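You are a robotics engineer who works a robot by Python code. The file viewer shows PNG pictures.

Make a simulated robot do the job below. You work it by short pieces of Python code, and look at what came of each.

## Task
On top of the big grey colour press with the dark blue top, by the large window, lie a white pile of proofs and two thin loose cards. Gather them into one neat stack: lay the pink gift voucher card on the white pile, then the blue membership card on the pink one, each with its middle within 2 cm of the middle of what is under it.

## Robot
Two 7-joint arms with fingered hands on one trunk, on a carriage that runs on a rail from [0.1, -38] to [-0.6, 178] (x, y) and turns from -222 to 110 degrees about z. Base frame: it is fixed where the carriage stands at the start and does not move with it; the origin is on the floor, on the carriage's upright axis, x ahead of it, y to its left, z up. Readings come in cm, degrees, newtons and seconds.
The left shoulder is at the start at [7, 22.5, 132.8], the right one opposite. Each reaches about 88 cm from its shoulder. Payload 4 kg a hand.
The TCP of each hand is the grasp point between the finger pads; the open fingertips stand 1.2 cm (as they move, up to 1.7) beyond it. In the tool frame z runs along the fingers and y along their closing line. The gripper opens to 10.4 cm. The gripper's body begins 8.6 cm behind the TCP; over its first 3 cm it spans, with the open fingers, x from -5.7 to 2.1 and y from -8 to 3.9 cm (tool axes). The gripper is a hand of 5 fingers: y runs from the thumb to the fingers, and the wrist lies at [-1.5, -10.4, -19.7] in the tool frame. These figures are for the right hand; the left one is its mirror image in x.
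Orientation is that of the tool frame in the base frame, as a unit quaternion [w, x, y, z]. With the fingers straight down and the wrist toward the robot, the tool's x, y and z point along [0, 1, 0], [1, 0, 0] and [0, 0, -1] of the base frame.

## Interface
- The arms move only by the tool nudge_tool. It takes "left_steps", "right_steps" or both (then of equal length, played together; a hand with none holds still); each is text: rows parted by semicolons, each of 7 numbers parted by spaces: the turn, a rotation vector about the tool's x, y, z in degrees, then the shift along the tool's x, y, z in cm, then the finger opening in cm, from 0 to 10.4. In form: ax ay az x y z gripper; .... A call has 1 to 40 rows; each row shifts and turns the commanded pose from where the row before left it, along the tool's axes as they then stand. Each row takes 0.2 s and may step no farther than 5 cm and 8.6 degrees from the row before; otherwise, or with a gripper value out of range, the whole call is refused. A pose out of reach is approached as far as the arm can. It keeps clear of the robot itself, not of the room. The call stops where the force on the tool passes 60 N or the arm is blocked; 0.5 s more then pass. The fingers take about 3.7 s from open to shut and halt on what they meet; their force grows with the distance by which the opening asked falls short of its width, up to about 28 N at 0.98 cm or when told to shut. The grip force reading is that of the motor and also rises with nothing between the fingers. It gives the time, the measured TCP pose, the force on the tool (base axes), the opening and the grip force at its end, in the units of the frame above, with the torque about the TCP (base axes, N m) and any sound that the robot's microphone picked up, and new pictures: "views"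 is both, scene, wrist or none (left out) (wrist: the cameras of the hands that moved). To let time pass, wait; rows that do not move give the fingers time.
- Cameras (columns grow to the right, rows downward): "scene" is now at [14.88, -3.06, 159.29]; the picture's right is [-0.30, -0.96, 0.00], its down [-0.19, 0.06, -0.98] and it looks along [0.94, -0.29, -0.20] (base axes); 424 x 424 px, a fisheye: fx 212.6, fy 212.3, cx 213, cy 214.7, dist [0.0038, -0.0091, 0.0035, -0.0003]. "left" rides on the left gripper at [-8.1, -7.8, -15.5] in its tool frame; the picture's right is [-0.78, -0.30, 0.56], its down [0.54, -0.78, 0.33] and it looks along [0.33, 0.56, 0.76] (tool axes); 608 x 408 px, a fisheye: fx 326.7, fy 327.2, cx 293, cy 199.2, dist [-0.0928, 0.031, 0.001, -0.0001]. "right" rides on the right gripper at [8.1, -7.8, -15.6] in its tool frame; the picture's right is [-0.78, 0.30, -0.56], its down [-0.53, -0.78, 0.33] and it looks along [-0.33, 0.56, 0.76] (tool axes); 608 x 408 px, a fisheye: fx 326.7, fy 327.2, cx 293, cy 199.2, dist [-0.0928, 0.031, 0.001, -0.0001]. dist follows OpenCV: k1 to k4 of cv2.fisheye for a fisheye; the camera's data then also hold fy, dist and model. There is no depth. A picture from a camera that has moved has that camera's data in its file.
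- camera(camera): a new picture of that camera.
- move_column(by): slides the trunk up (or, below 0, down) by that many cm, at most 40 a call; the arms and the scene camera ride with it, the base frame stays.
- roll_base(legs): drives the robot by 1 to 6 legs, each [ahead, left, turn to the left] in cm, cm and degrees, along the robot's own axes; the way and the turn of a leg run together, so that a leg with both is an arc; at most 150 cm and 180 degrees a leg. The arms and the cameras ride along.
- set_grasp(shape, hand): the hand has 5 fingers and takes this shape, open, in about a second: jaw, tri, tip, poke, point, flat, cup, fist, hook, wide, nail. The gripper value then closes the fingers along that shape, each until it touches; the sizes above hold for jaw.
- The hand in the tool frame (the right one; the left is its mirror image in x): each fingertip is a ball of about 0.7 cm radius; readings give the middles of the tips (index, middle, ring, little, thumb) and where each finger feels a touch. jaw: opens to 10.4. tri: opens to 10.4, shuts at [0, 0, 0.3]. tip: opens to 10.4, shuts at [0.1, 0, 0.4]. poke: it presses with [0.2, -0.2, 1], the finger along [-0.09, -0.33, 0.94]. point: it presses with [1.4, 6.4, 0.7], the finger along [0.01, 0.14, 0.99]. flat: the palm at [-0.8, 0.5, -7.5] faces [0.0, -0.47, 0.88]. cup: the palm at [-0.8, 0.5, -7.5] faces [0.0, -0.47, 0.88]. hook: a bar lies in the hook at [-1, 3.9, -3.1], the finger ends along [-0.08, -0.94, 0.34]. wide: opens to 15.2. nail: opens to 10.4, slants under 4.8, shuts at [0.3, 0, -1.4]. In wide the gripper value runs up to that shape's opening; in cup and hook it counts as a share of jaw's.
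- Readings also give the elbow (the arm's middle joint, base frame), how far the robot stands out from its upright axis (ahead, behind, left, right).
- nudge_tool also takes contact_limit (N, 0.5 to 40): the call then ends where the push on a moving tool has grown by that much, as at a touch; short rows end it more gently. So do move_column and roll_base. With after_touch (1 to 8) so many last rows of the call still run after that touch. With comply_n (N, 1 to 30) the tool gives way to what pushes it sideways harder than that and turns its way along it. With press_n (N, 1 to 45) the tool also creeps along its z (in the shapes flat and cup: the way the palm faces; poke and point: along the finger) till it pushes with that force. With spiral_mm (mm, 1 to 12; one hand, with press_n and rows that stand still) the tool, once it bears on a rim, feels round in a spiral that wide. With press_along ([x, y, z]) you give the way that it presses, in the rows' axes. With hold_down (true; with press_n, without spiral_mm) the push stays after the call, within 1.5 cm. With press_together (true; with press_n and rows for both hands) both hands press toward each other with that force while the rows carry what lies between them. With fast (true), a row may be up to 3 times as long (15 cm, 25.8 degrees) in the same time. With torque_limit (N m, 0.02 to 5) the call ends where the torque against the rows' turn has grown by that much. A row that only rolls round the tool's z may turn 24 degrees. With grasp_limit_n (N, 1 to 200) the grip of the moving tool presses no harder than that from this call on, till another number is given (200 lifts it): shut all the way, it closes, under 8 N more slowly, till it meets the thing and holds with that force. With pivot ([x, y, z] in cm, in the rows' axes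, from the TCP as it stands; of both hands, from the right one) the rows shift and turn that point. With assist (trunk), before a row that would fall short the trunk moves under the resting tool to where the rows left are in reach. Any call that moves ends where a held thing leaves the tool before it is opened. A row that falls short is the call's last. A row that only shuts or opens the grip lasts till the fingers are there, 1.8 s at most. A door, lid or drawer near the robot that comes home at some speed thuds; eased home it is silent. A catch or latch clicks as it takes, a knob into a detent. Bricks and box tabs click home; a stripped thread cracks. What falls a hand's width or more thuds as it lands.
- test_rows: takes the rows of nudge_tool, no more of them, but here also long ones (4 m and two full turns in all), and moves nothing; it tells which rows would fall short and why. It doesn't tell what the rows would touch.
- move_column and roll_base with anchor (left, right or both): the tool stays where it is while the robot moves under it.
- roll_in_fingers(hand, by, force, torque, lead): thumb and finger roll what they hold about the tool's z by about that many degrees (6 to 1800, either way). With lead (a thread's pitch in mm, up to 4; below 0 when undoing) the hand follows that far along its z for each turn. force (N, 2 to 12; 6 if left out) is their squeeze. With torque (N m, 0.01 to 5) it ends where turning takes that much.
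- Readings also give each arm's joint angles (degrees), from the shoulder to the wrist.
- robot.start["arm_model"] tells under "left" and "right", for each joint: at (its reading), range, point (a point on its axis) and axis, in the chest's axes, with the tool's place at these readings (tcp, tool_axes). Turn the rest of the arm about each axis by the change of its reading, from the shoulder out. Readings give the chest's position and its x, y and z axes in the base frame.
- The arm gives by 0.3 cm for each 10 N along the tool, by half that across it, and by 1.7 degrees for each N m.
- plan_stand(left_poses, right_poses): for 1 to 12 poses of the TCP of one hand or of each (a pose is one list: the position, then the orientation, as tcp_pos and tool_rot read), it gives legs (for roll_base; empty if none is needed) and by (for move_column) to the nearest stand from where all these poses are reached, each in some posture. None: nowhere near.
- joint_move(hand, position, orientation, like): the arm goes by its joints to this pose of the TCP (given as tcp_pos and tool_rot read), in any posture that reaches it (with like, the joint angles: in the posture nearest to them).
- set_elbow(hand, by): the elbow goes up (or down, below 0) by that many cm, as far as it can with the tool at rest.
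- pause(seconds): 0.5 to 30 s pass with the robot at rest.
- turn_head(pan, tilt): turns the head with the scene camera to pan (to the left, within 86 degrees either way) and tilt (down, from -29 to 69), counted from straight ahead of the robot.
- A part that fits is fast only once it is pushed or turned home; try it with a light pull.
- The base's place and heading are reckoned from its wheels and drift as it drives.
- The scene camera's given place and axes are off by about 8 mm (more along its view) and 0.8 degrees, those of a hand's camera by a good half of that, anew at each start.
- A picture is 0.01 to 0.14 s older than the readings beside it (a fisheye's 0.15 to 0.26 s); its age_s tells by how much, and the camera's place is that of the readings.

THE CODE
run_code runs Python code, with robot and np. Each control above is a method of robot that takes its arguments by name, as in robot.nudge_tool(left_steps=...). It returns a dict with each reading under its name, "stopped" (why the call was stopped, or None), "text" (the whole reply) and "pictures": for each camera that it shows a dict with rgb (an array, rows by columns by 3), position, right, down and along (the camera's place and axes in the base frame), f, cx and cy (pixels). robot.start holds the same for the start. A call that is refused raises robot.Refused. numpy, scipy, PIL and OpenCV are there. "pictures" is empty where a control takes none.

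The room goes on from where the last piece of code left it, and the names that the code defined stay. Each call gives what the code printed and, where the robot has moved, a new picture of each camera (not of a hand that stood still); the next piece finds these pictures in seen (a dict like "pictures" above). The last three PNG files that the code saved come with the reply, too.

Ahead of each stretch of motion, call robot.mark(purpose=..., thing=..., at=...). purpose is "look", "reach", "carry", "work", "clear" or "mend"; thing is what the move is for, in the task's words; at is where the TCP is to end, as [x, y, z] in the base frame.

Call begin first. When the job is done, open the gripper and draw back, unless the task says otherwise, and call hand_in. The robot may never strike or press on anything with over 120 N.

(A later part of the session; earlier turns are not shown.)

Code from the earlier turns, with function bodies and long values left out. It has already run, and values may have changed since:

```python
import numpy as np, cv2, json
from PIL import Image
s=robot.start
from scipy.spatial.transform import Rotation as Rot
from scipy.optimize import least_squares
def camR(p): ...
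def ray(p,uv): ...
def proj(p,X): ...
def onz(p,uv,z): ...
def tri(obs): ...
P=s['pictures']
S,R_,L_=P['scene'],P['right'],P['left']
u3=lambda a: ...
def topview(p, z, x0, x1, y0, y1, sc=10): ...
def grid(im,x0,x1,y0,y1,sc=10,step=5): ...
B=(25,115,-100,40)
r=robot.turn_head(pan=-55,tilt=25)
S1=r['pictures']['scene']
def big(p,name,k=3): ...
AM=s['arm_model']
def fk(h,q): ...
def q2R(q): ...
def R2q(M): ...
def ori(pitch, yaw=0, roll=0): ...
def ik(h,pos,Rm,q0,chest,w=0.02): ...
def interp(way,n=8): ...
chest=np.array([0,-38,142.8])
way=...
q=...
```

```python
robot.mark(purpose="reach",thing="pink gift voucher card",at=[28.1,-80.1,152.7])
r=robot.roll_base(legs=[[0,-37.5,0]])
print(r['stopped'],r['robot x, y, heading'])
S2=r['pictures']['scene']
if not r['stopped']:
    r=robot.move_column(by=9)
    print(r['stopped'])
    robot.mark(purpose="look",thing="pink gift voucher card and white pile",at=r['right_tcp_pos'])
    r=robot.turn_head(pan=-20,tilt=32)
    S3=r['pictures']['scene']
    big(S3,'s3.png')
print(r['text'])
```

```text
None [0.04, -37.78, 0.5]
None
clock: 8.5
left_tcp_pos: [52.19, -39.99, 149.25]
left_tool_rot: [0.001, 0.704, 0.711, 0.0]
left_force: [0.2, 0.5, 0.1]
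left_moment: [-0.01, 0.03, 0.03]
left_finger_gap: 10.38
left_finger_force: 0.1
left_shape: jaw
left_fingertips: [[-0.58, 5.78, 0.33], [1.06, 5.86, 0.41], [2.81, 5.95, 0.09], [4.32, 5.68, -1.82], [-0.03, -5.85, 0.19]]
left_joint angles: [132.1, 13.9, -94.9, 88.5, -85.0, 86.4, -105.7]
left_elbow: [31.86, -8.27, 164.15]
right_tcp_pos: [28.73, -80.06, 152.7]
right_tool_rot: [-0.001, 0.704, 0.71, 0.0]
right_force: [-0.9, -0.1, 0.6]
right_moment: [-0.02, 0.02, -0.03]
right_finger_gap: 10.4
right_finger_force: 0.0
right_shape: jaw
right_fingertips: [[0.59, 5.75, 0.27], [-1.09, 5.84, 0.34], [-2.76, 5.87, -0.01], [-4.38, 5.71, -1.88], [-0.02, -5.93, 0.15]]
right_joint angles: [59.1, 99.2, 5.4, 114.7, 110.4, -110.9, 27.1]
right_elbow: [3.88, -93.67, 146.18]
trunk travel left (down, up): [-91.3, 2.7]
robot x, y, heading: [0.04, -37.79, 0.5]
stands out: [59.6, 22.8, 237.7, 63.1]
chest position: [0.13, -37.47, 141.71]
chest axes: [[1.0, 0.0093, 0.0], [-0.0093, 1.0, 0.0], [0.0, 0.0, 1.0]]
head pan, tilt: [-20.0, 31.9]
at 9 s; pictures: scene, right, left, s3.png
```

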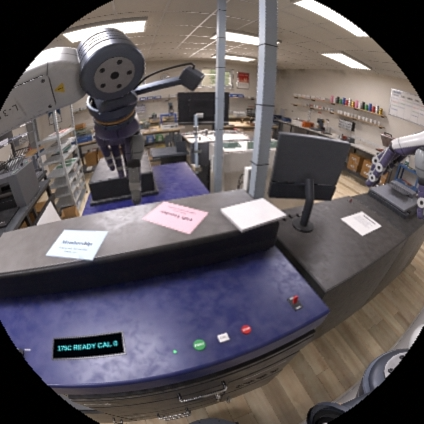

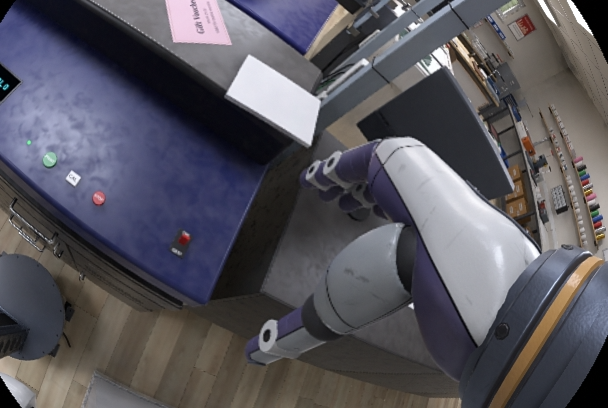

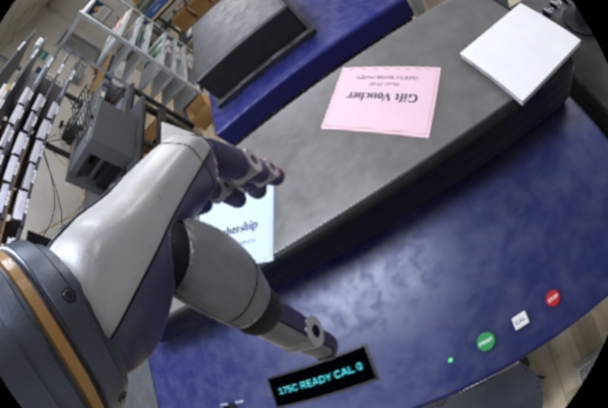

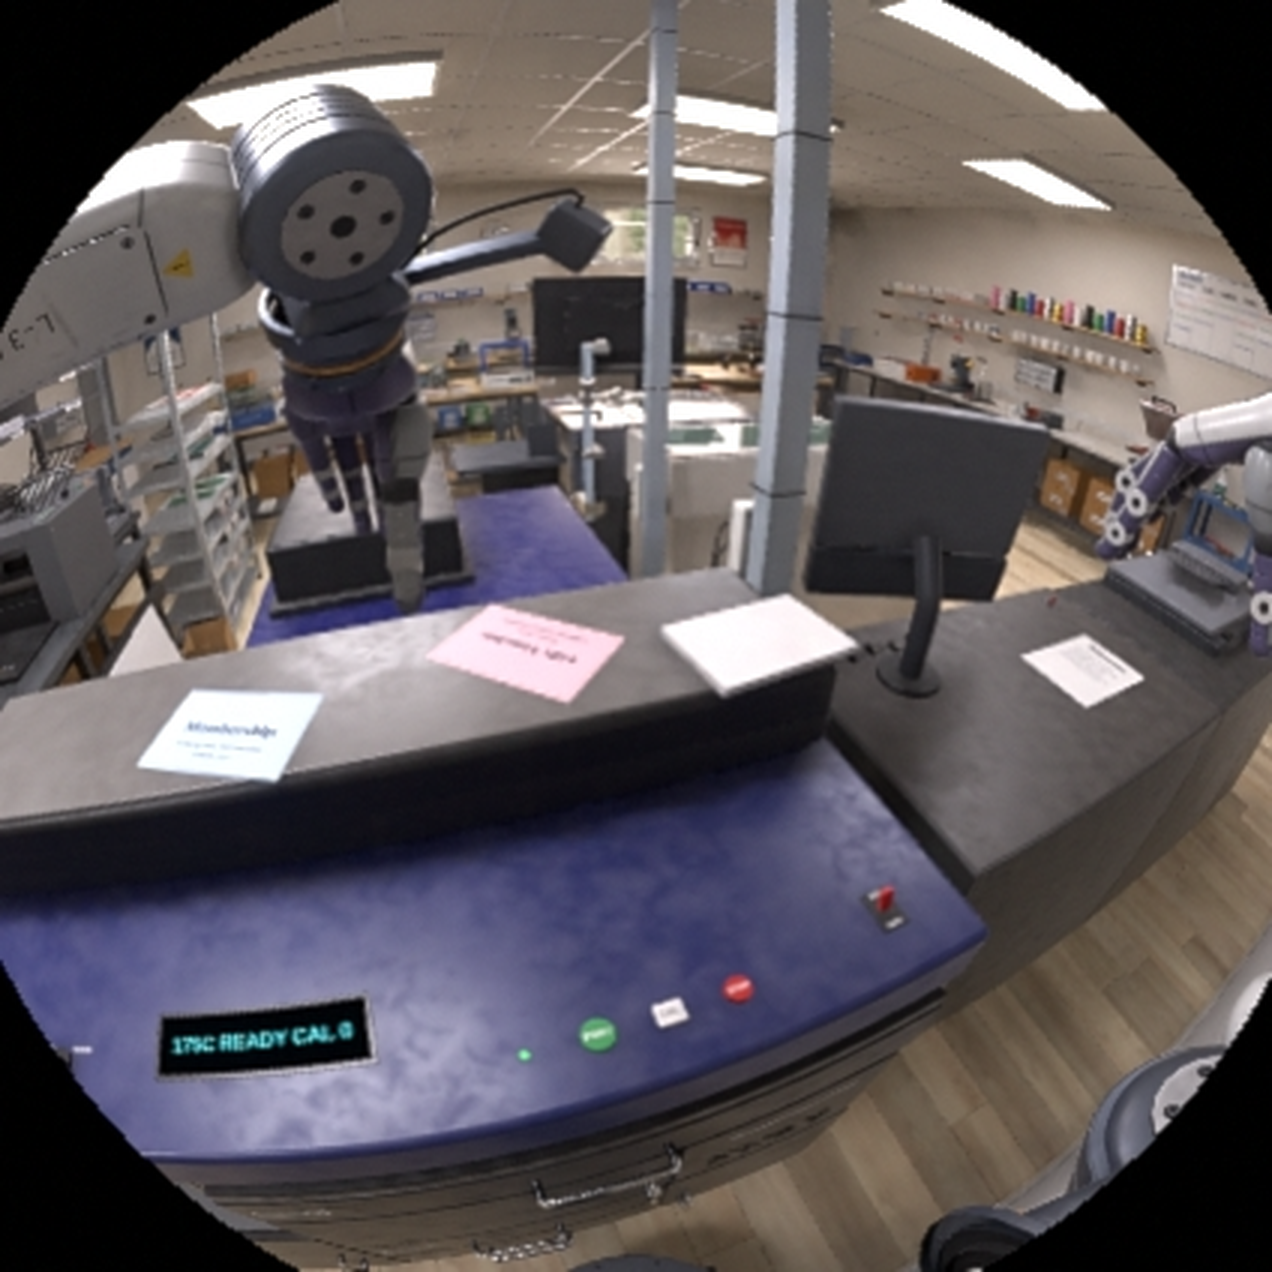

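```python
def snap(c,n=3):
    ps=[robot.camera(camera=c)['pictures'][c] for _ in range(n)]
    p=dict(ps[-1]);p['rgb']=np.mean([x['rgb'] for x in ps],0).round().astype(np.uint8);return p
S3=snap('scene');R3=snap('right');L3=snap('left')
def crop(p,box,name,k=6):
    x0,y0,x1,y1=box
    im=Image.fromarray(p['rgb'][y0:y1,x0:x1]).resize(((x1-x0)*k,(y1-y0)*k),Image.BICUBIC)
    if name: im.save(name)
    return im
big(R3,'r3.png');big(L3,'l3.png')
g=dict(R3);g['rgb']=(255*(R3['rgb']/255.)**0.6).astype(np.uint8)
crop(g,(150,0,350,180),'r3c.png',7)
```

```text
at 9 s; pictures: r3.png, l3.png, r3c.png
```

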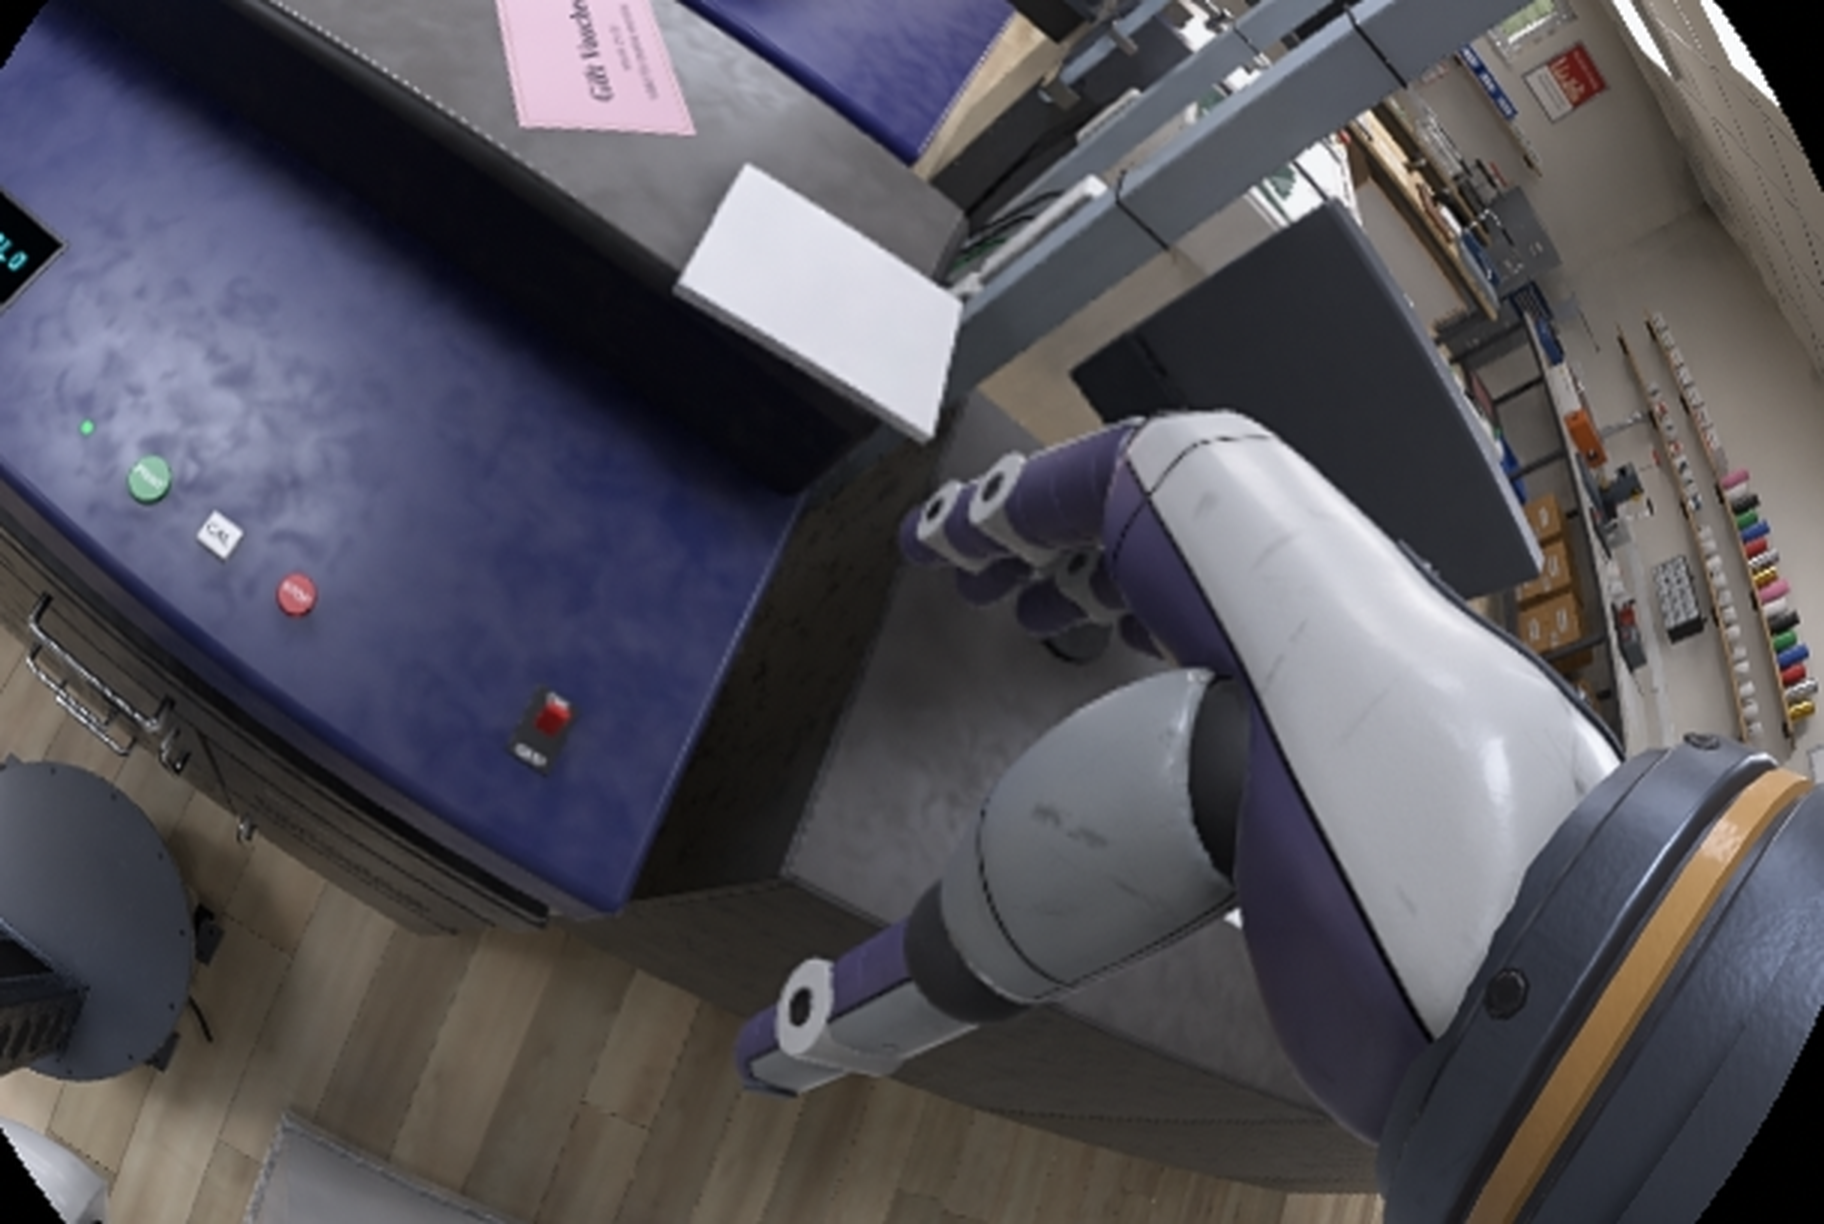

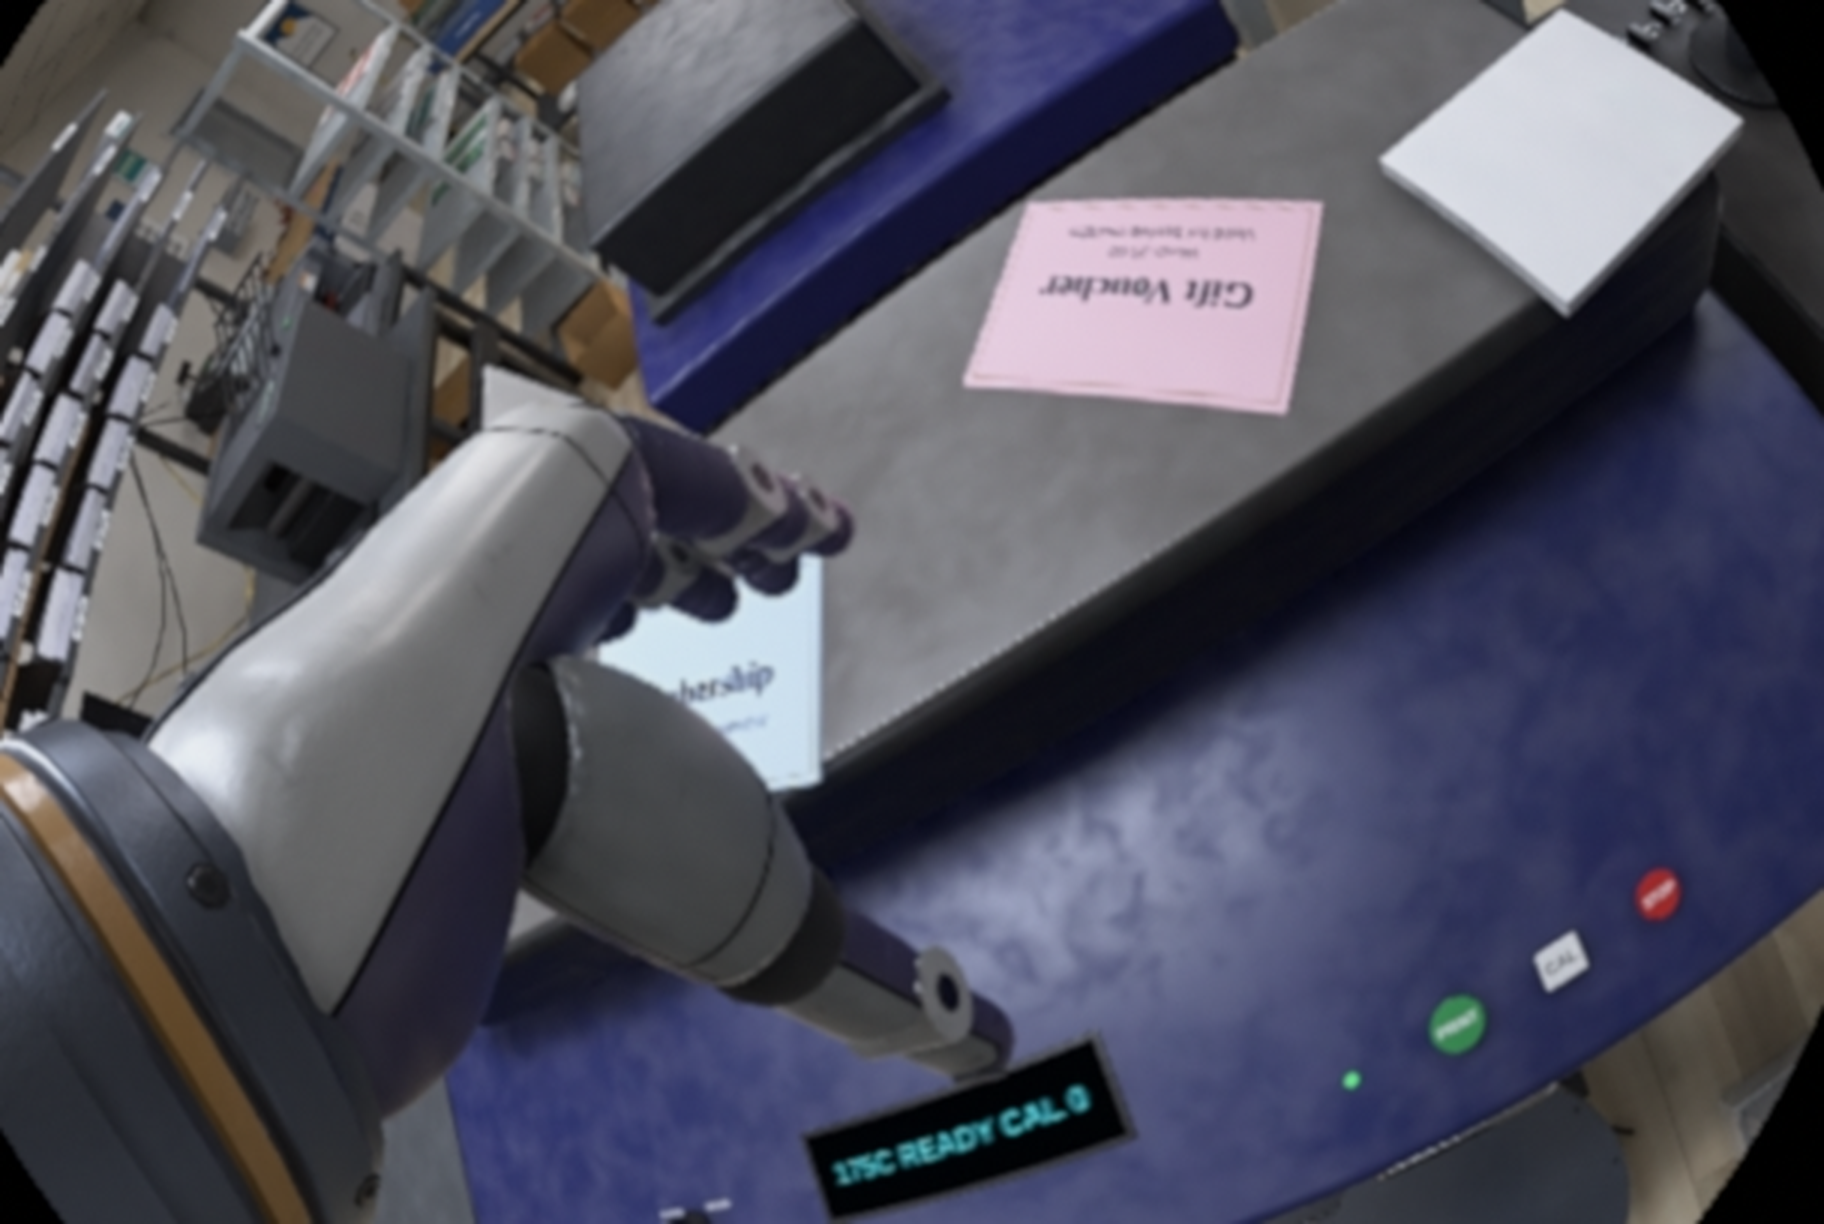

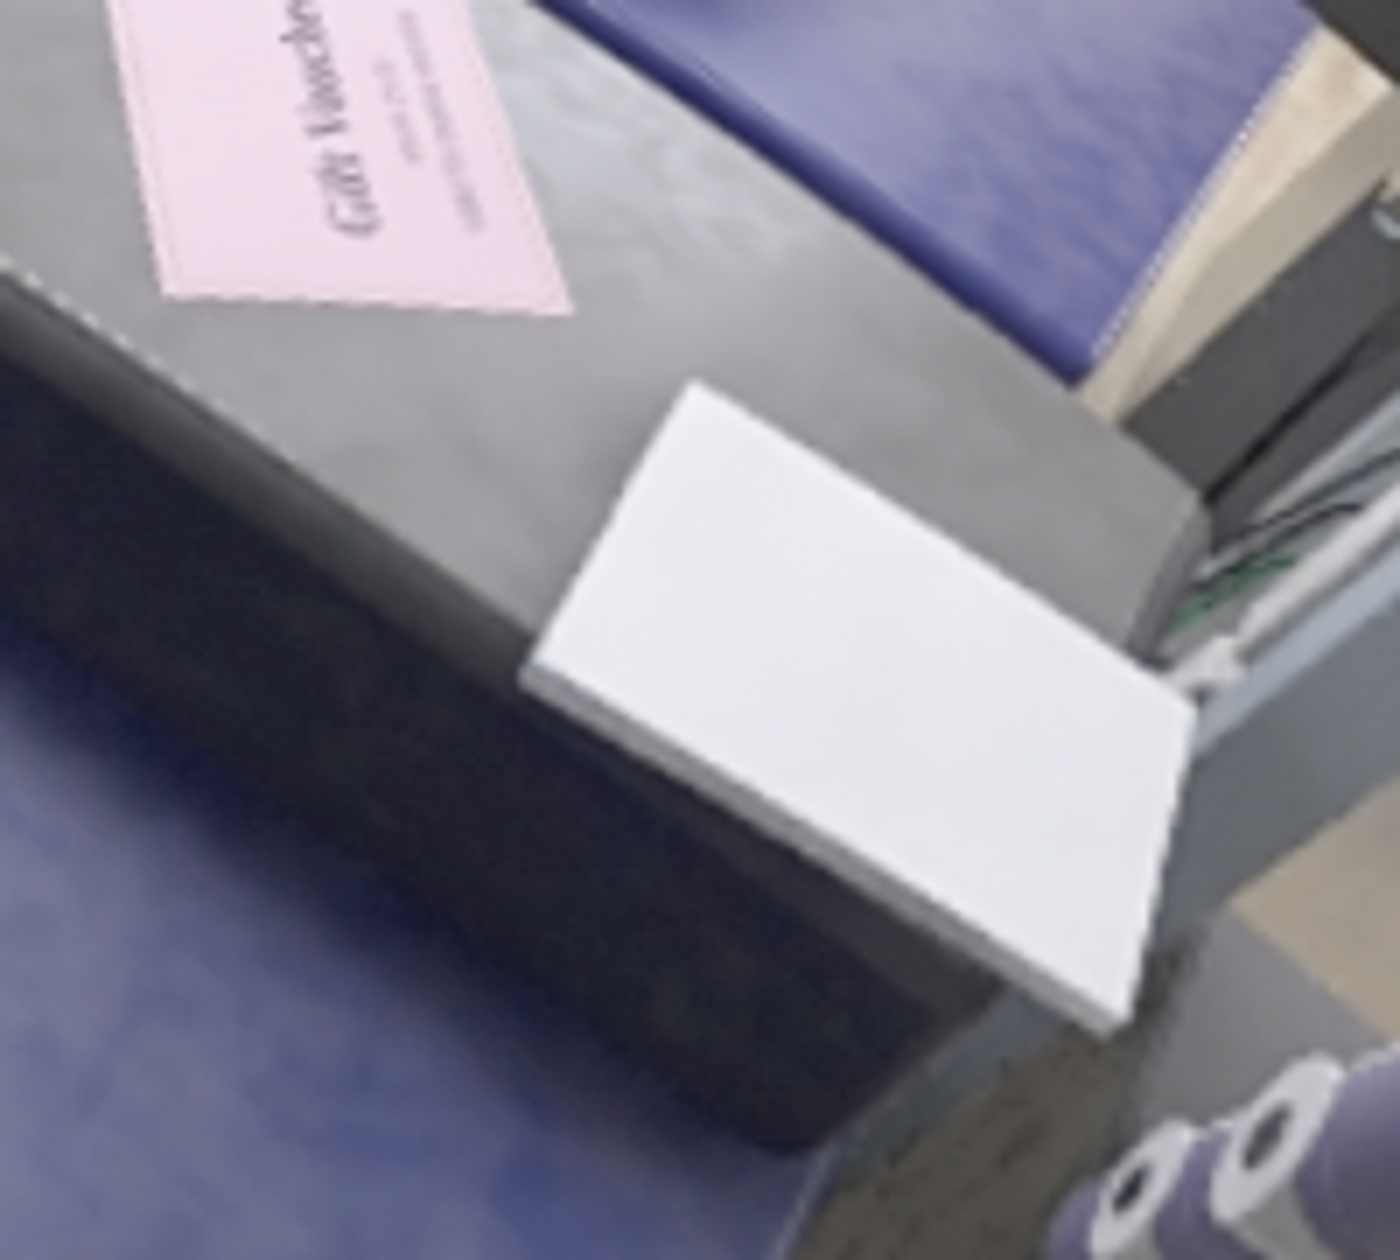

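```python
OBS=[ # (cam, stand, picture, {name: px at 3x})
('scene',0,S,dict(bNR=[646,911],bFR=[646,839],bFL=[472,832],pNL=[728,808],pFL=[759,769],pFR=[894,791],pNR=[885,837],d1=[494,1174],d2=[757,1113],d3=[795,1170],d4=[508,1245],green=[983,1098],led=[930,1130],red=[1068,1042],cal=[1028,1070])),
('right',0,R_,dict(bNR=[587,88],bFR=[735,46],pNL=[895,124],pFL=[1022,148],pFR=[1127,354],pNR=[1002,353],d1=[160,241],d2=[427,436],d3=[357,533],d4=[82,320],green=[635,755],led=[531,693],red=[827,864],cal=[734,811])),
('left',0,L_,dict(bNR=[1357,320],bFR=[1260,111],bFL=[921,244],bNL=[939,461],d1=[1241,946],d2=[1645,683],d3=[1714,814],d4=[1298,1080])),
('scene',0,S1,dict(bNR=[231,790],bFR=[221,721],bNL=[53,843],pNL=[297,669],pFR=[460,613],pNR=[451,658],d1=[205,1105],d2=[408,958],d3=[463,1001],d4=[254,1167],green=[618,882],led=[576,925],red=[689,811],cal=[656,845])),
('scene',1,S3,dict(bNR=[277,781],bFR=[324,693],bFL=[191,689],bNL=[137,766],pNL=[427,656],pFL=[490,604],pFR=[626,638],pNR=[569,702],d1=[158,1015],d2=[367,995],d3=[375,1062],d4=[156,1080],green=[598,1033],led=[524,1055],red=[737,988],cal=[670,1011],wFL=[662,630],wFR=[788,595],wNR=[856,643],wNL=[724,689])),
('right',1,R3,dict(pFR=[696,135],pNR=[520,127],d2=[68,244],green=[149,479],led=[87,427],red=[296,594],cal=[220,534],wFL=[747,163],wFR=[963,303],wNR=[933,438],wNL=[677,283])),
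('left',1,L3,dict(bNR=[822,780],pNL=[963,385],pFL=[1027,202],pFR=[1323,201],pNR=[1286,414],d1=[801,1135],d2=[1095,1033],d3=[1138,1136],green=[1457,1023],led=[1351,1080],red=[1658,894],cal=[1562,961],wFL=[1380,159],wFR=[1563,9],wNR=[1743,121],wNL=[1569,305])),
]
def corr(p,e,o=None):
    p=dict(p);M=camR(p);pos=p['position']+M@e[:3];M=M@Rot.from_rotvec(np.radians(e[3:6])).as_matrix()
    if o is not None:
        Z=Rot.from_euler('z',o[2],degrees=True).as_matrix();pos=Z@pos+np.array([o[0],o[1],0]);M=Z@M
    p['position']=pos;p['right'],p['down'],p['along']=M.T;return p
CI={'scene':0,'right':1,'left':2}
def tipsw(r,h): return np.array(r[h+'_tcp_pos'])+np.array(r[h+'_fingertips'])@q2R(r[h+'_tool_rot']).T
KN=[] # known points (cam, pic, X, px)
ZT=None
def BA():
    names=sorted({n for o in OBS for n in o[3]})
    X0=np.array([tri([(o[2],u3(o[3][n])) for o in OBS if n in o[3]])[0] for n in names])
    def f(v):
        E=v[:18].reshape(3,6);od=v[18:21];zt,zw=v[21:23];X=dict(zip(names,v[23:].reshape(-1,3)))
        res=[E[0]/[.5,.5,.8,.5,.5,.5],E[1]/[.3,.3,.45,.3,.3,.3],E[2]/[.3,.3,.45,.3,.3,.3],od/[.4,.6,.4]]
        for c,st,p,d in OBS:
            pc=corr(p,E[CI[c]],od if st==0 else None)
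            res.append(((proj(pc,[X[n] for n in d])-u3(list(d.values())))/0.5).ravel())
        for c,p,Xk,uv,sg in KN:
            res.append(((proj(corr(p,E[CI[c]]),Xk)-uv)/sg).ravel())
        res.append(np.array([(X[n][2]-zt)/0.03 for n in names if n[0] in 'bp']))
        res.append(np.array([(X[n][2]-zw)/0.03 for n in names if n[0]=='w']))
        if ZT is not None: res.append([(zt-ZT)/0.1])
        return np.concatenate(res)
    r=least_squares(f,np.r_[np.zeros(21),120.5,122,X0.ravel()],loss='soft_l1')
    v=r.x;cov=np.linalg.inv(r.jac.T@r.jac);sd=np.sqrt(np.diag(cov))
    print('rms',np.sqrt(np.mean(r.fun**2)),'\nE',v[:18].reshape(3,6),'od',v[18:21],'z',v[21:23],sd[21:23])
    return v[:18].reshape(3,6),dict(zip(names,v[23:].reshape(-1,3))),dict(zip(names,sd[23:].reshape(-1,3)))
E,X,SD=BA()
for n in X: print(n,X[n],SD[n])
def rect(c):
    NL,NR,FR,FL=[np.array(a) for a in c];ctr=(NL+NR+FR+FL)/4
    u=(NL-NR+FL-FR)/2;v=(FL-NL+FR-NR)/2
    return dict(c=ctr.round(2),L=round(np.linalg.norm(u),2),W=round(np.linalg.norm(v),2),yawL=round(np.degrees(np.arctan2(-u[0],u[1])),1),yawW=round(np.degrees(np.arctan2(v[1],v[0])),1))
for k in 'bpw': print(k,rect([X[k+n] for n in('NL','NR','FR','FL')]))
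B=(55,105,-100,0)
ims=[grid(topview(corr(p,E[CI[c]]),X['pNL'][2],*B,sc=14),*B,sc=14) for c,p in(('left',L3),('right',R3))]
Image.fromarray((255*(np.vstack(ims)/255.)**0.7).astype(np.uint8)).save('tv.png')
```

```text
rms 0.7626693046595067 
E [[ 0.43 -0.23  1.74 -0.63  0.74 -0.34]
 [-0.13  0.66  0.07 -0.03  0.27 -0.05]
 [ 0.55  0.09 -0.1  -0.77 -0.33 -0.04]] od [-0.03  0.19  0.08] z [120.56 121.4 ] [0.35 0.4 ]
bFL [ 87.95  -5.46 120.56] [0.53 0.38 0.35]
bFR [ 81.24 -25.56 120.56] [0.44 0.3  0.35]
bNL [ 73.72  -0.89 120.56] [0.4  0.36 0.35]
bNR [ 67.15 -21.   120.56] [0.34 0.27 0.35]
cal [ 39.11 -53.88 106.68] [0.22 0.21 0.44]
d1 [ 48.75  -1.2  106.77] [0.27 0.31 0.43]
d2 [ 48.76 -26.07 106.81] [0.25 0.23 0.42]
d3 [ 41.06 -26.14 106.75] [0.21 0.21 0.42]
d4 [ 40.84  -1.42 107.04] [0.24 0.29 0.42]
green [ 39.07 -46.85 106.69] [0.21 0.2  0.44]
led [ 39.   -39.79 106.46] [0.21 0.19 0.44]
pFL [ 96.63 -49.06 120.56] [0.55 0.33 0.35]
pFR [ 81.66 -64.27 120.56] [0.43 0.33 0.35]
pNL [ 85.74 -38.82 120.56] [0.46 0.3  0.35]
pNR [ 70.95 -53.9  120.55] [0.36 0.27 0.35]
red [ 39.07 -60.93 106.67] [0.22 0.23 0.44]
wFL [ 81.31 -69.01 121.4 ] [0.48 0.33 0.4 ]
wFR [ 83.97 -89.98 121.4 ] [0.51 0.43 0.4 ]
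wNL [ 66.27 -70.9  121.4 ] [0.38 0.31 0.4 ]
wNR [ 69.06 -91.9  121.4 ] [0.41 0.41 0.4 ]
b {'c': array([ 77.51, -13.23, 120.56]), 'L': np.float64(21.17), 'W': np.float64(14.88), 'yawL': np.float64(-18.3), 'yawW': np.float64(-17.9)}
p {'c': array([ 83.74, -51.51, 120.56]), 'L': np.float64(21.23), 'W': np.float64(14.93), 'yawL': np.float64(-44.5), 'yawW': np.float64(-43.7)}
w {'c': array([ 75.15, -80.45, 121.4 ]), 'L': np.float64(21.16), 'W': np.float64(15.1), 'yawL': np.float64(7.4), 'yawW': np.float64(7.3)}
at 9 s; pictures: tv.png
```

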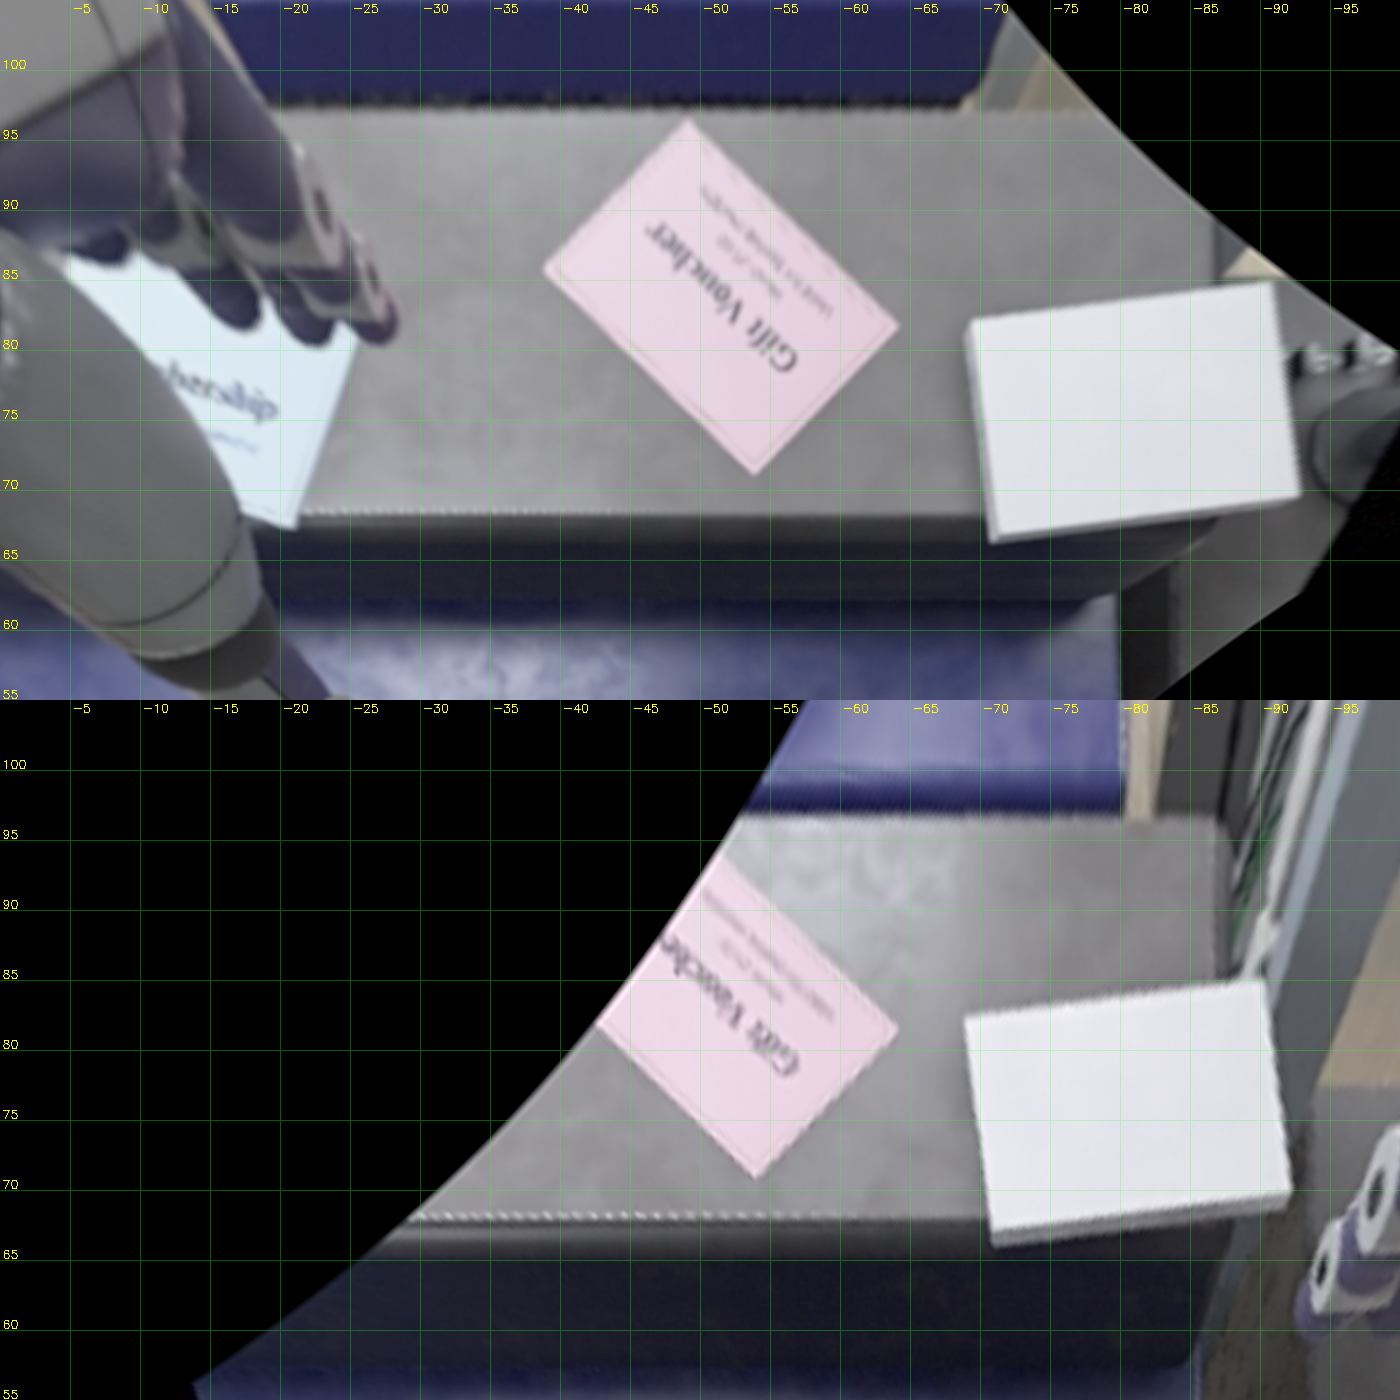

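```python
from scipy.interpolate import PchipInterpolator
def pose(r,h): return np.array(r[h+'_tcp_pos'],float),q2R(r[h+'_tool_rot'])
def rows(p0,R0,seq):
    out=[];p,M=np.array(p0,float),R0
    for p1,M1,g in seq:
        rv=np.degrees(Rot.from_matrix(M.T@M1).as_rotvec());d=M.T@(np.array(p1)-p)
        out.append(' '.join(f'{v:.3f}' for v in [*rv,*d,g]));p,M=np.array(p1,float),M1
    return '; '.join(out)
def path(way,vmax=3.5,wmax=6.5,ease=True,nmin=2):
    # way: list of (pos,R,grip), first is the start; smooth spline with eased ends
    Ps=np.array([w[0] for w in way],float);R0=way[0][1]
    V=np.array([Rot.from_matrix(R0.T@w[1]).as_rotvec() for w in way]);G=np.array([w[2] for w in way],float)
    seg=[max(np.linalg.norm(Ps[i+1]-Ps[i])/vmax,np.degrees(Rot.from_matrix(way[i][1].T@way[i+1][1]).magnitude())/wmax,1e-3) for i in range(len(way)-1)]
    t=np.r_[0,np.cumsum(seg)];f=PchipInterpolator(t,np.c_[Ps,V,G])
    n=max(nmin,int(np.ceil(t[-1]))+(3 if ease else 0))
    w=np.ones(n)
    if ease: w=np.minimum(1,np.minimum(np.arange(n)+.6,np.arange(n)[::-1]+.6)/3)
    y=f(np.cumsum(w)/w.sum()*t[-1])
    return [(a[:3],R0@Rot.from_rotvec(a[3:6]).as_matrix(),float(np.clip(a[6],0,10.4))) for a in y]
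def Z2(a): return Rot.from_euler('z',a,degrees=True).as_matrix()
def ang(M):
    R0=np.array([[0,1,0],[0,0,1],[1,0,0]],float).T
    y,r_,p_=Rot.from_matrix(M@R0.T).as_euler('ZXY',degrees=True);return np.array([p_,y,r_])
def show(r,h):
    print('stopped:',r['stopped'])
    for l in r['text'].split('\n'):
        if l.startswith(h) or not (l.startswith(('left','right','trunk','robot x','stands','chest axes','head'))): print(l)
    print('pitch,yaw,roll',ang(pose(r,h)[1]))
pc=np.array([83.74,-51.51,0]);T0=pc+Z2(-44.2)@np.array([0.6,-4,0]);print(T0)
p0,M0=pose(r,'right')
seq=path([(p0,M0,10.4),(T0+[-7,-3,129],ori(89,-4),10.4),(T0+[0,0,123.6],ori(89,-4),10.4)])
rw=rows(p0,M0,seq);print(len(seq))
t=robot.test_rows(right_steps=rw);print(t)
```

```text
[ 81.38 -54.8    0.  ]
22
{'stopped': None, 'text': 'right hand would fall short: row 18, 19, 20, 21, 22 (row 18: joint 1, 2 at its end (1 is at the shoulder); short by 2.9 cm and 0.0 degrees; another posture of the arm reaches the last pose; with assist the robot looks for a place from which the rows are in reach)\nright fingertips at the last pose, as now bent (base frame): [[87.2, -54.6, 123.4], [87.2, -56.3, 123.3], [87.1, -58.0, 123.7], [86.7, -59.5, 125.6], [75.5, -54.4, 123.3]]', 'right hand would fall short': 'row 18, 19, 20, 21, 22 (row 18: joint 1, 2 at its end (1 is at the shoulder); short by 2.9 cm and 0.0 degrees; another posture of the arm reaches the last pose; with assist the robot looks for a place from which the rows are in reach)', 'right fingertips at the last pose, as now bent (base frame)': [[87.2, -54.6, 123.4], [87.2, -56.3, 123.3], [87.1, -58.0, 123.7], [86.7, -59.5, 125.6], [75.5, -54.4, 123.3]], 'pictures': {}}
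at 9 s; pictures: scene
```

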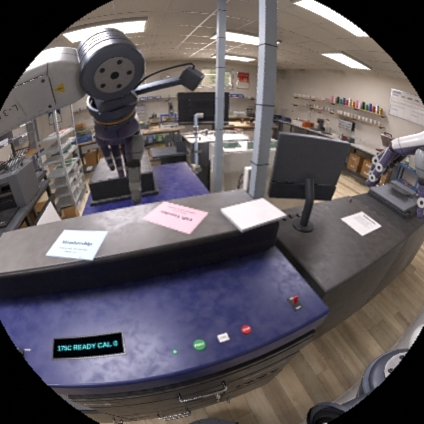

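```python
CH=np.array(r['chest position']);CR=np.array(r['chest axes']).T
def fkw(h,q):
    p,M,pts=fk(h,q);return CR@p+CH,CR@M,pts@CR.T+CH
def ikw(h,pos,M,q0,w=0.02): return ik(h,CR.T@(np.array(pos)-CH),CR.T@M,np.array(q0,float),np.zeros(3),w)
qr=np.array(r['right_joint angles'])
Tg=T0+[0,0,124.5]
way=[(Tg,ori(89,-4)),(T0+[0,0,121.6],ori(89,-4)),([71.6,-55,121.6],ori(89,40)),([65,-53,128],ori(65,20)),([60,-51,121],ori(22,0)),([65,-51,120.6],ori(22,0)),([65,-51,127],ori(10,0)),([66,-81,127],ori(10,7)),([66,-81,122],ori(20,7)),([60,-81,122],ori(20,7)),([58,-25,121],ori(20,0)),([65,-25,121],ori(20,0))]
for q3 in(-30,-60,-85):
    qg,e=ikw('right',Tg,ori(89,-4),[80,10,q3,28,90,-50,20]);print('goal',qg.round(0),e)
    for t in np.linspace(0,1,7):
        p,M,pts=fkw('right',qr*(1-t)+qg*t);print('   ',p.round(0),ang(M).round(0),'elbow',pts[3].round(0),'cam',(p+M@[8.1,-7.8,-15.6]).round(0))
    q=qg
    for i,(p,M) in enumerate(interp(way,6)):
        q,e=ikw('right',p,M,q)
        if i%6==5: pts=fkw('right',q)[2];print(p,q.round(0),round(e,2),'elbow',pts[3].round(0),'wrist',pts[5].round(0))
```

```text
goal [ 84.  14. -64.  40.  50. -67.  29.] 0.09788410759200915
    [ 29. -80. 153.] [90.  0. -0.] elbow [  4. -93. 146.] cam [ 21. -72. 168.]
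    [ 40. -82. 151.] [87. -0. 16.] elbow [ 11. -94. 142.] cam [ 31. -78. 168.]
    [ 52. -81. 146.] [89. -3. 26.] elbow [ 19. -92. 139.] cam [ 43. -80. 164.]
    [ 63. -77. 140.] [93. -7. 29.] elbow [ 27. -88. 137.] cam [ 56. -77. 158.]
    [ 71. -70. 133.] [96. -9. 24.] elbow [ 33. -82. 137.] cam [ 65. -68. 151.]
    [ 77. -62. 127.] [95. -8. 14.] elbow [ 38. -74. 137.] cam [ 71. -57. 145.]
    [ 81. -55. 125.] [89. -4.  0.] elbow [ 41. -66. 139.] cam [ 74. -46. 140.]
[ 81.38 -54.8  121.6 ] [ 81.  14. -65.  40.  49. -64.  30.] 0.0 elbow [ 41. -66. 137.] wrist [ 71. -56. 141.]
[ 71.6 -55.  121.6] [ 72.  32. -57.  68.  74. -67. -12.] 0.01 elbow [ 36. -76. 134.] wrist [ 64. -63. 141.]
[ 65. -53. 128.] [ 59.  46. -49. 109.  40. -59.  36.] 0.02 elbow [ 29. -83. 130.] wrist [ 49. -61. 141.]
[ 60. -51. 121.] [ 15.  31. -43. 115. -65. -49.  86.] 0.06 elbow [ 17. -76. 113.] wrist [ 38. -52. 119.]
[ 65.  -51.  120.6] [ 21.  28. -42. 106. -65. -45.  89.] 0.0 elbow [ 20. -74. 114.] wrist [ 43. -52. 118.]
[ 65. -51. 127.] [ 24.  28. -42. 106. -78. -45.  98.] 0.01 elbow [ 21. -74. 114.] wrist [ 44. -52. 120.]
[ 66. -81. 127.] [  22.   66.  -37.   88. -104.  -41.  170.] 0.06 elbow [ 15. -90. 128.] wrist [ 45. -85. 120.]
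[ 66. -81. 122.] [  20.   67.  -39.   88. -101.  -34.  169.] 0.0 elbow [ 14. -91. 129.] wrist [ 44. -85. 119.]
[ 60. -81. 122.] [  9.  77. -38.  99. -92. -44. 164.] 0.01 elbow [ 11. -93. 133.] wrist [ 38. -85. 119.]
[ 58. -25. 121.] [ 28.  -4. -65.  89. -79. -66.  82.] 0.03 elbow [ 24. -56. 112.] wrist [ 36. -27. 118.]
[ 65. -25. 121.] [ 35.  -6. -61.  77. -77. -61.  89.] 0.0 elbow [ 27. -54. 115.] wrist [ 43. -26. 118.]
goal [ 89.  16. -80.  40.  63. -62.  32.] 0.09778659456033868
    [ 29. -80. 153.] [90.  0. -0.] elbow [  4. -93. 146.] cam [ 21. -72. 168.]
    [ 40. -81. 150.] [89.  0. 17.] elbow [ 11. -94. 142.] cam [ 32. -78. 167.]
    [ 52. -79. 145.] [92. -2. 28.] elbow [ 19. -92. 139.] cam [ 44. -79. 163.]
    [ 62. -74. 139.] [98. -7. 31.] elbow [ 27. -88. 138.] cam [ 56. -75. 157.]
    [ 71. -67. 132.] [100.  -9.  26.] elbow [ 33. -82. 138.] cam [ 66. -66. 150.]
    [ 77. -60. 126.] [97. -7. 15.] elbow [ 38. -75. 139.] cam [ 71. -56. 144.]
    [ 81. -55. 125.] [89. -4.  0.] elbow [ 41. -67. 141.] cam [ 74. -46. 140.]
[ 81.38 -54.8  121.6 ] [ 87.  16. -81.  40.  62. -60.  34.] 0.0 elbow [ 41. -67. 140.] wrist [ 71. -56. 141.]
[ 71.6 -55.  121.6] [ 80.  35. -73.  68.  85. -60. -10.] 0.02 elbow [ 36. -78. 137.] wrist [ 64. -63. 141.]
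[ 65. -53. 128.] [ 71.  51. -66. 109.  42. -52.  45.] 0.03 elbow [ 29. -85. 135.] wrist [ 49. -61. 141.]
[ 60. -51. 121.] [ 31.  41. -64. 115. -60. -64.  95.] 0.04 elbow [ 22. -81. 119.] wrist [ 38. -53. 119.]
[ 65.  -51.  120.6] [ 36.  37. -63. 106. -59. -59.  99.] 0.0 elbow [ 25. -79. 119.] wrist [ 43. -53. 118.]
[ 65. -51. 127.] [ 38.  37. -62. 106. -70. -61. 103.] 0.0 elbow [ 26. -79. 120.] wrist [ 44. -53. 120.]
[ 66. -81. 127.] [ 37.  71. -61.  88. -94. -49. 169.] 0.04 elbow [ 16. -91. 132.] wrist [ 45. -85. 120.]
[ 66. -81. 122.] [ 37.  72. -62.  88. -92. -42. 167.] 0.0 elbow [ 16. -92. 132.] wrist [ 44. -85. 119.]
[ 60. -81. 122.] [ 30.  80. -64.  99. -88. -50. 164.] 0.0 elbow [ 12. -93. 136.] wrist [ 38. -85. 119.]
[ 58. -25. 121.] [ 38.  -0. -76.  89. -69. -77.  86.] 0.03 elbow [ 29. -58. 115.] wrist [ 36. -27. 118.]
[ 65. -25. 121.] [ 44.  -2. -73.  77. -66. -71.  93.] 0.0 elbow [ 31. -56. 118.] wrist [ 43. -26. 118.]
goal [ 94.  16. -95.  40.  75. -58.  34.] 0.09512729004661034
    [ 29. -80. 153.] [90.  0. -0.] elbow [  4. -93. 146.] cam [ 21. -72. 168.]
    [ 40. -80. 150.] [90.  1. 19.] elbow [ 11. -94. 142.] cam [ 32. -78. 167.]
    [ 52. -77. 144.] [95. -1. 30.] elbow [ 19. -92. 139.] cam [ 45. -78. 162.]
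    [ 62. -71. 137.] [101.  -6.  33.] elbow [ 27. -88. 138.] cam [ 57. -73. 156.]
    [ 70. -64. 130.] [104.  -8.  27.] elbow [ 33. -82. 139.] cam [ 66. -64. 149.]
    [ 76. -58. 125.] [100.  -7.  15.] elbow [ 38. -75. 141.] cam [ 71. -54. 143.]
    [ 81. -55. 125.] [89. -4.  0.] elbow [ 41. -67. 144.] cam [ 74. -46. 140.]
[ 81.38 -54.8  121.6 ] [ 91.  16. -95.  40.  74. -55.  36.] 0.0 elbow [ 41. -67. 142.] wrist [ 71. -56. 141.]
[ 71.6 -55.  121.6] [ 87.  36. -86.  68.  93. -54. -10.] 0.02 elbow [ 36. -78. 140.] wrist [ 64. -63. 141.]
[ 65. -53. 128.] [ 82.  53. -80. 109.  42. -48.  52.] 0.04 elbow [ 29. -86. 139.] wrist [ 49. -61. 141.]
[ 60. -51. 121.] [ 43.  44. -78. 115. -57. -72. 101.] 0.03 elbow [ 26. -82. 123.] wrist [ 38. -53. 119.]
[ 65.  -51.  120.6] [ 46.  40. -77. 106. -55. -67. 104.] 0.0 elbow [ 28. -80. 123.] wrist [ 43. -53. 118.]
[ 65. -51. 127.] [ 48.  40. -76. 106. -65. -69. 107.] 0.0 elbow [ 28. -80. 124.] wrist [ 44. -53. 120.]
[ 66. -81. 127.] [ 50.  73. -77.  88. -90. -54. 168.] 0.04 elbow [ 17. -92. 134.] wrist [ 45. -85. 120.]
[ 66. -81. 122.] [ 49.  73. -79.  88. -88. -46. 167.] 0.0 elbow [ 17. -92. 134.] wrist [ 44. -85. 119.]
[ 60. -81. 122.] [ 45.  81. -81.  99. -86. -52. 165.] 0.0 elbow [ 13. -93. 137.] wrist [ 38. -85. 119.]
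[ 58. -25. 121.] [ 46.   1. -85.  89. -61. -85.  89.] 0.03 elbow [ 32. -58. 118.] wrist [ 36. -27. 118.]
[ 65. -25. 121.] [ 50.  -1. -82.  77. -58. -77.  96.] 0.0 elbow [ 34. -57. 120.] wrist [ 43. -27. 118.]
at 9 s; pictures: none, as the robot has not moved
```

```python
robot.mark(purpose="reach",thing="pink gift voucher card",at=list(T0+[0,0,121.6]))
r=robot.joint_move(hand='right',position=list(T0+[0,0,125.5]),orientation=R2q(ori(89.2,-4)),like=[87,15,-72,40,56,-64,30])
show(r,'right')
R4=snap('right');L4=snap('left');S4=snap('scene');r4=r
big(R4,'r4.png',2);big(L4,'l4.png',3);big(S4,'s4.png',3)
```

```text
stopped: None
clock: 12.2
right_tcp_pos: [81.46, -54.76, 125.54]
right_tool_rot: [0.006, 0.73, 0.684, 0.006]
right_force: [0.3, 0.7, 0.7]
right_moment: [0.01, 0.01, 0.02]
right_finger_gap: 10.41
right_finger_force: 0.0
right_shape: jaw
right_fingertips: [[0.59, 5.75, 0.27], [-1.09, 5.84, 0.34], [-2.76, 5.87, -0.01], [-4.38, 5.71, -1.88], [-0.02, -5.93, 0.15]]
right_joint angles: [86.9, 15.1, -72.8, 39.9, 57.1, -64.7, 30.5]
right_elbow: [40.76, -66.69, 141.05]
chest position: [0.21, -37.6, 142.15]
pitch,yaw,roll [89.03 -3.73  0.03]
at 12 s; pictures: scene, right, r4.png, l4.png, s4.png
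```

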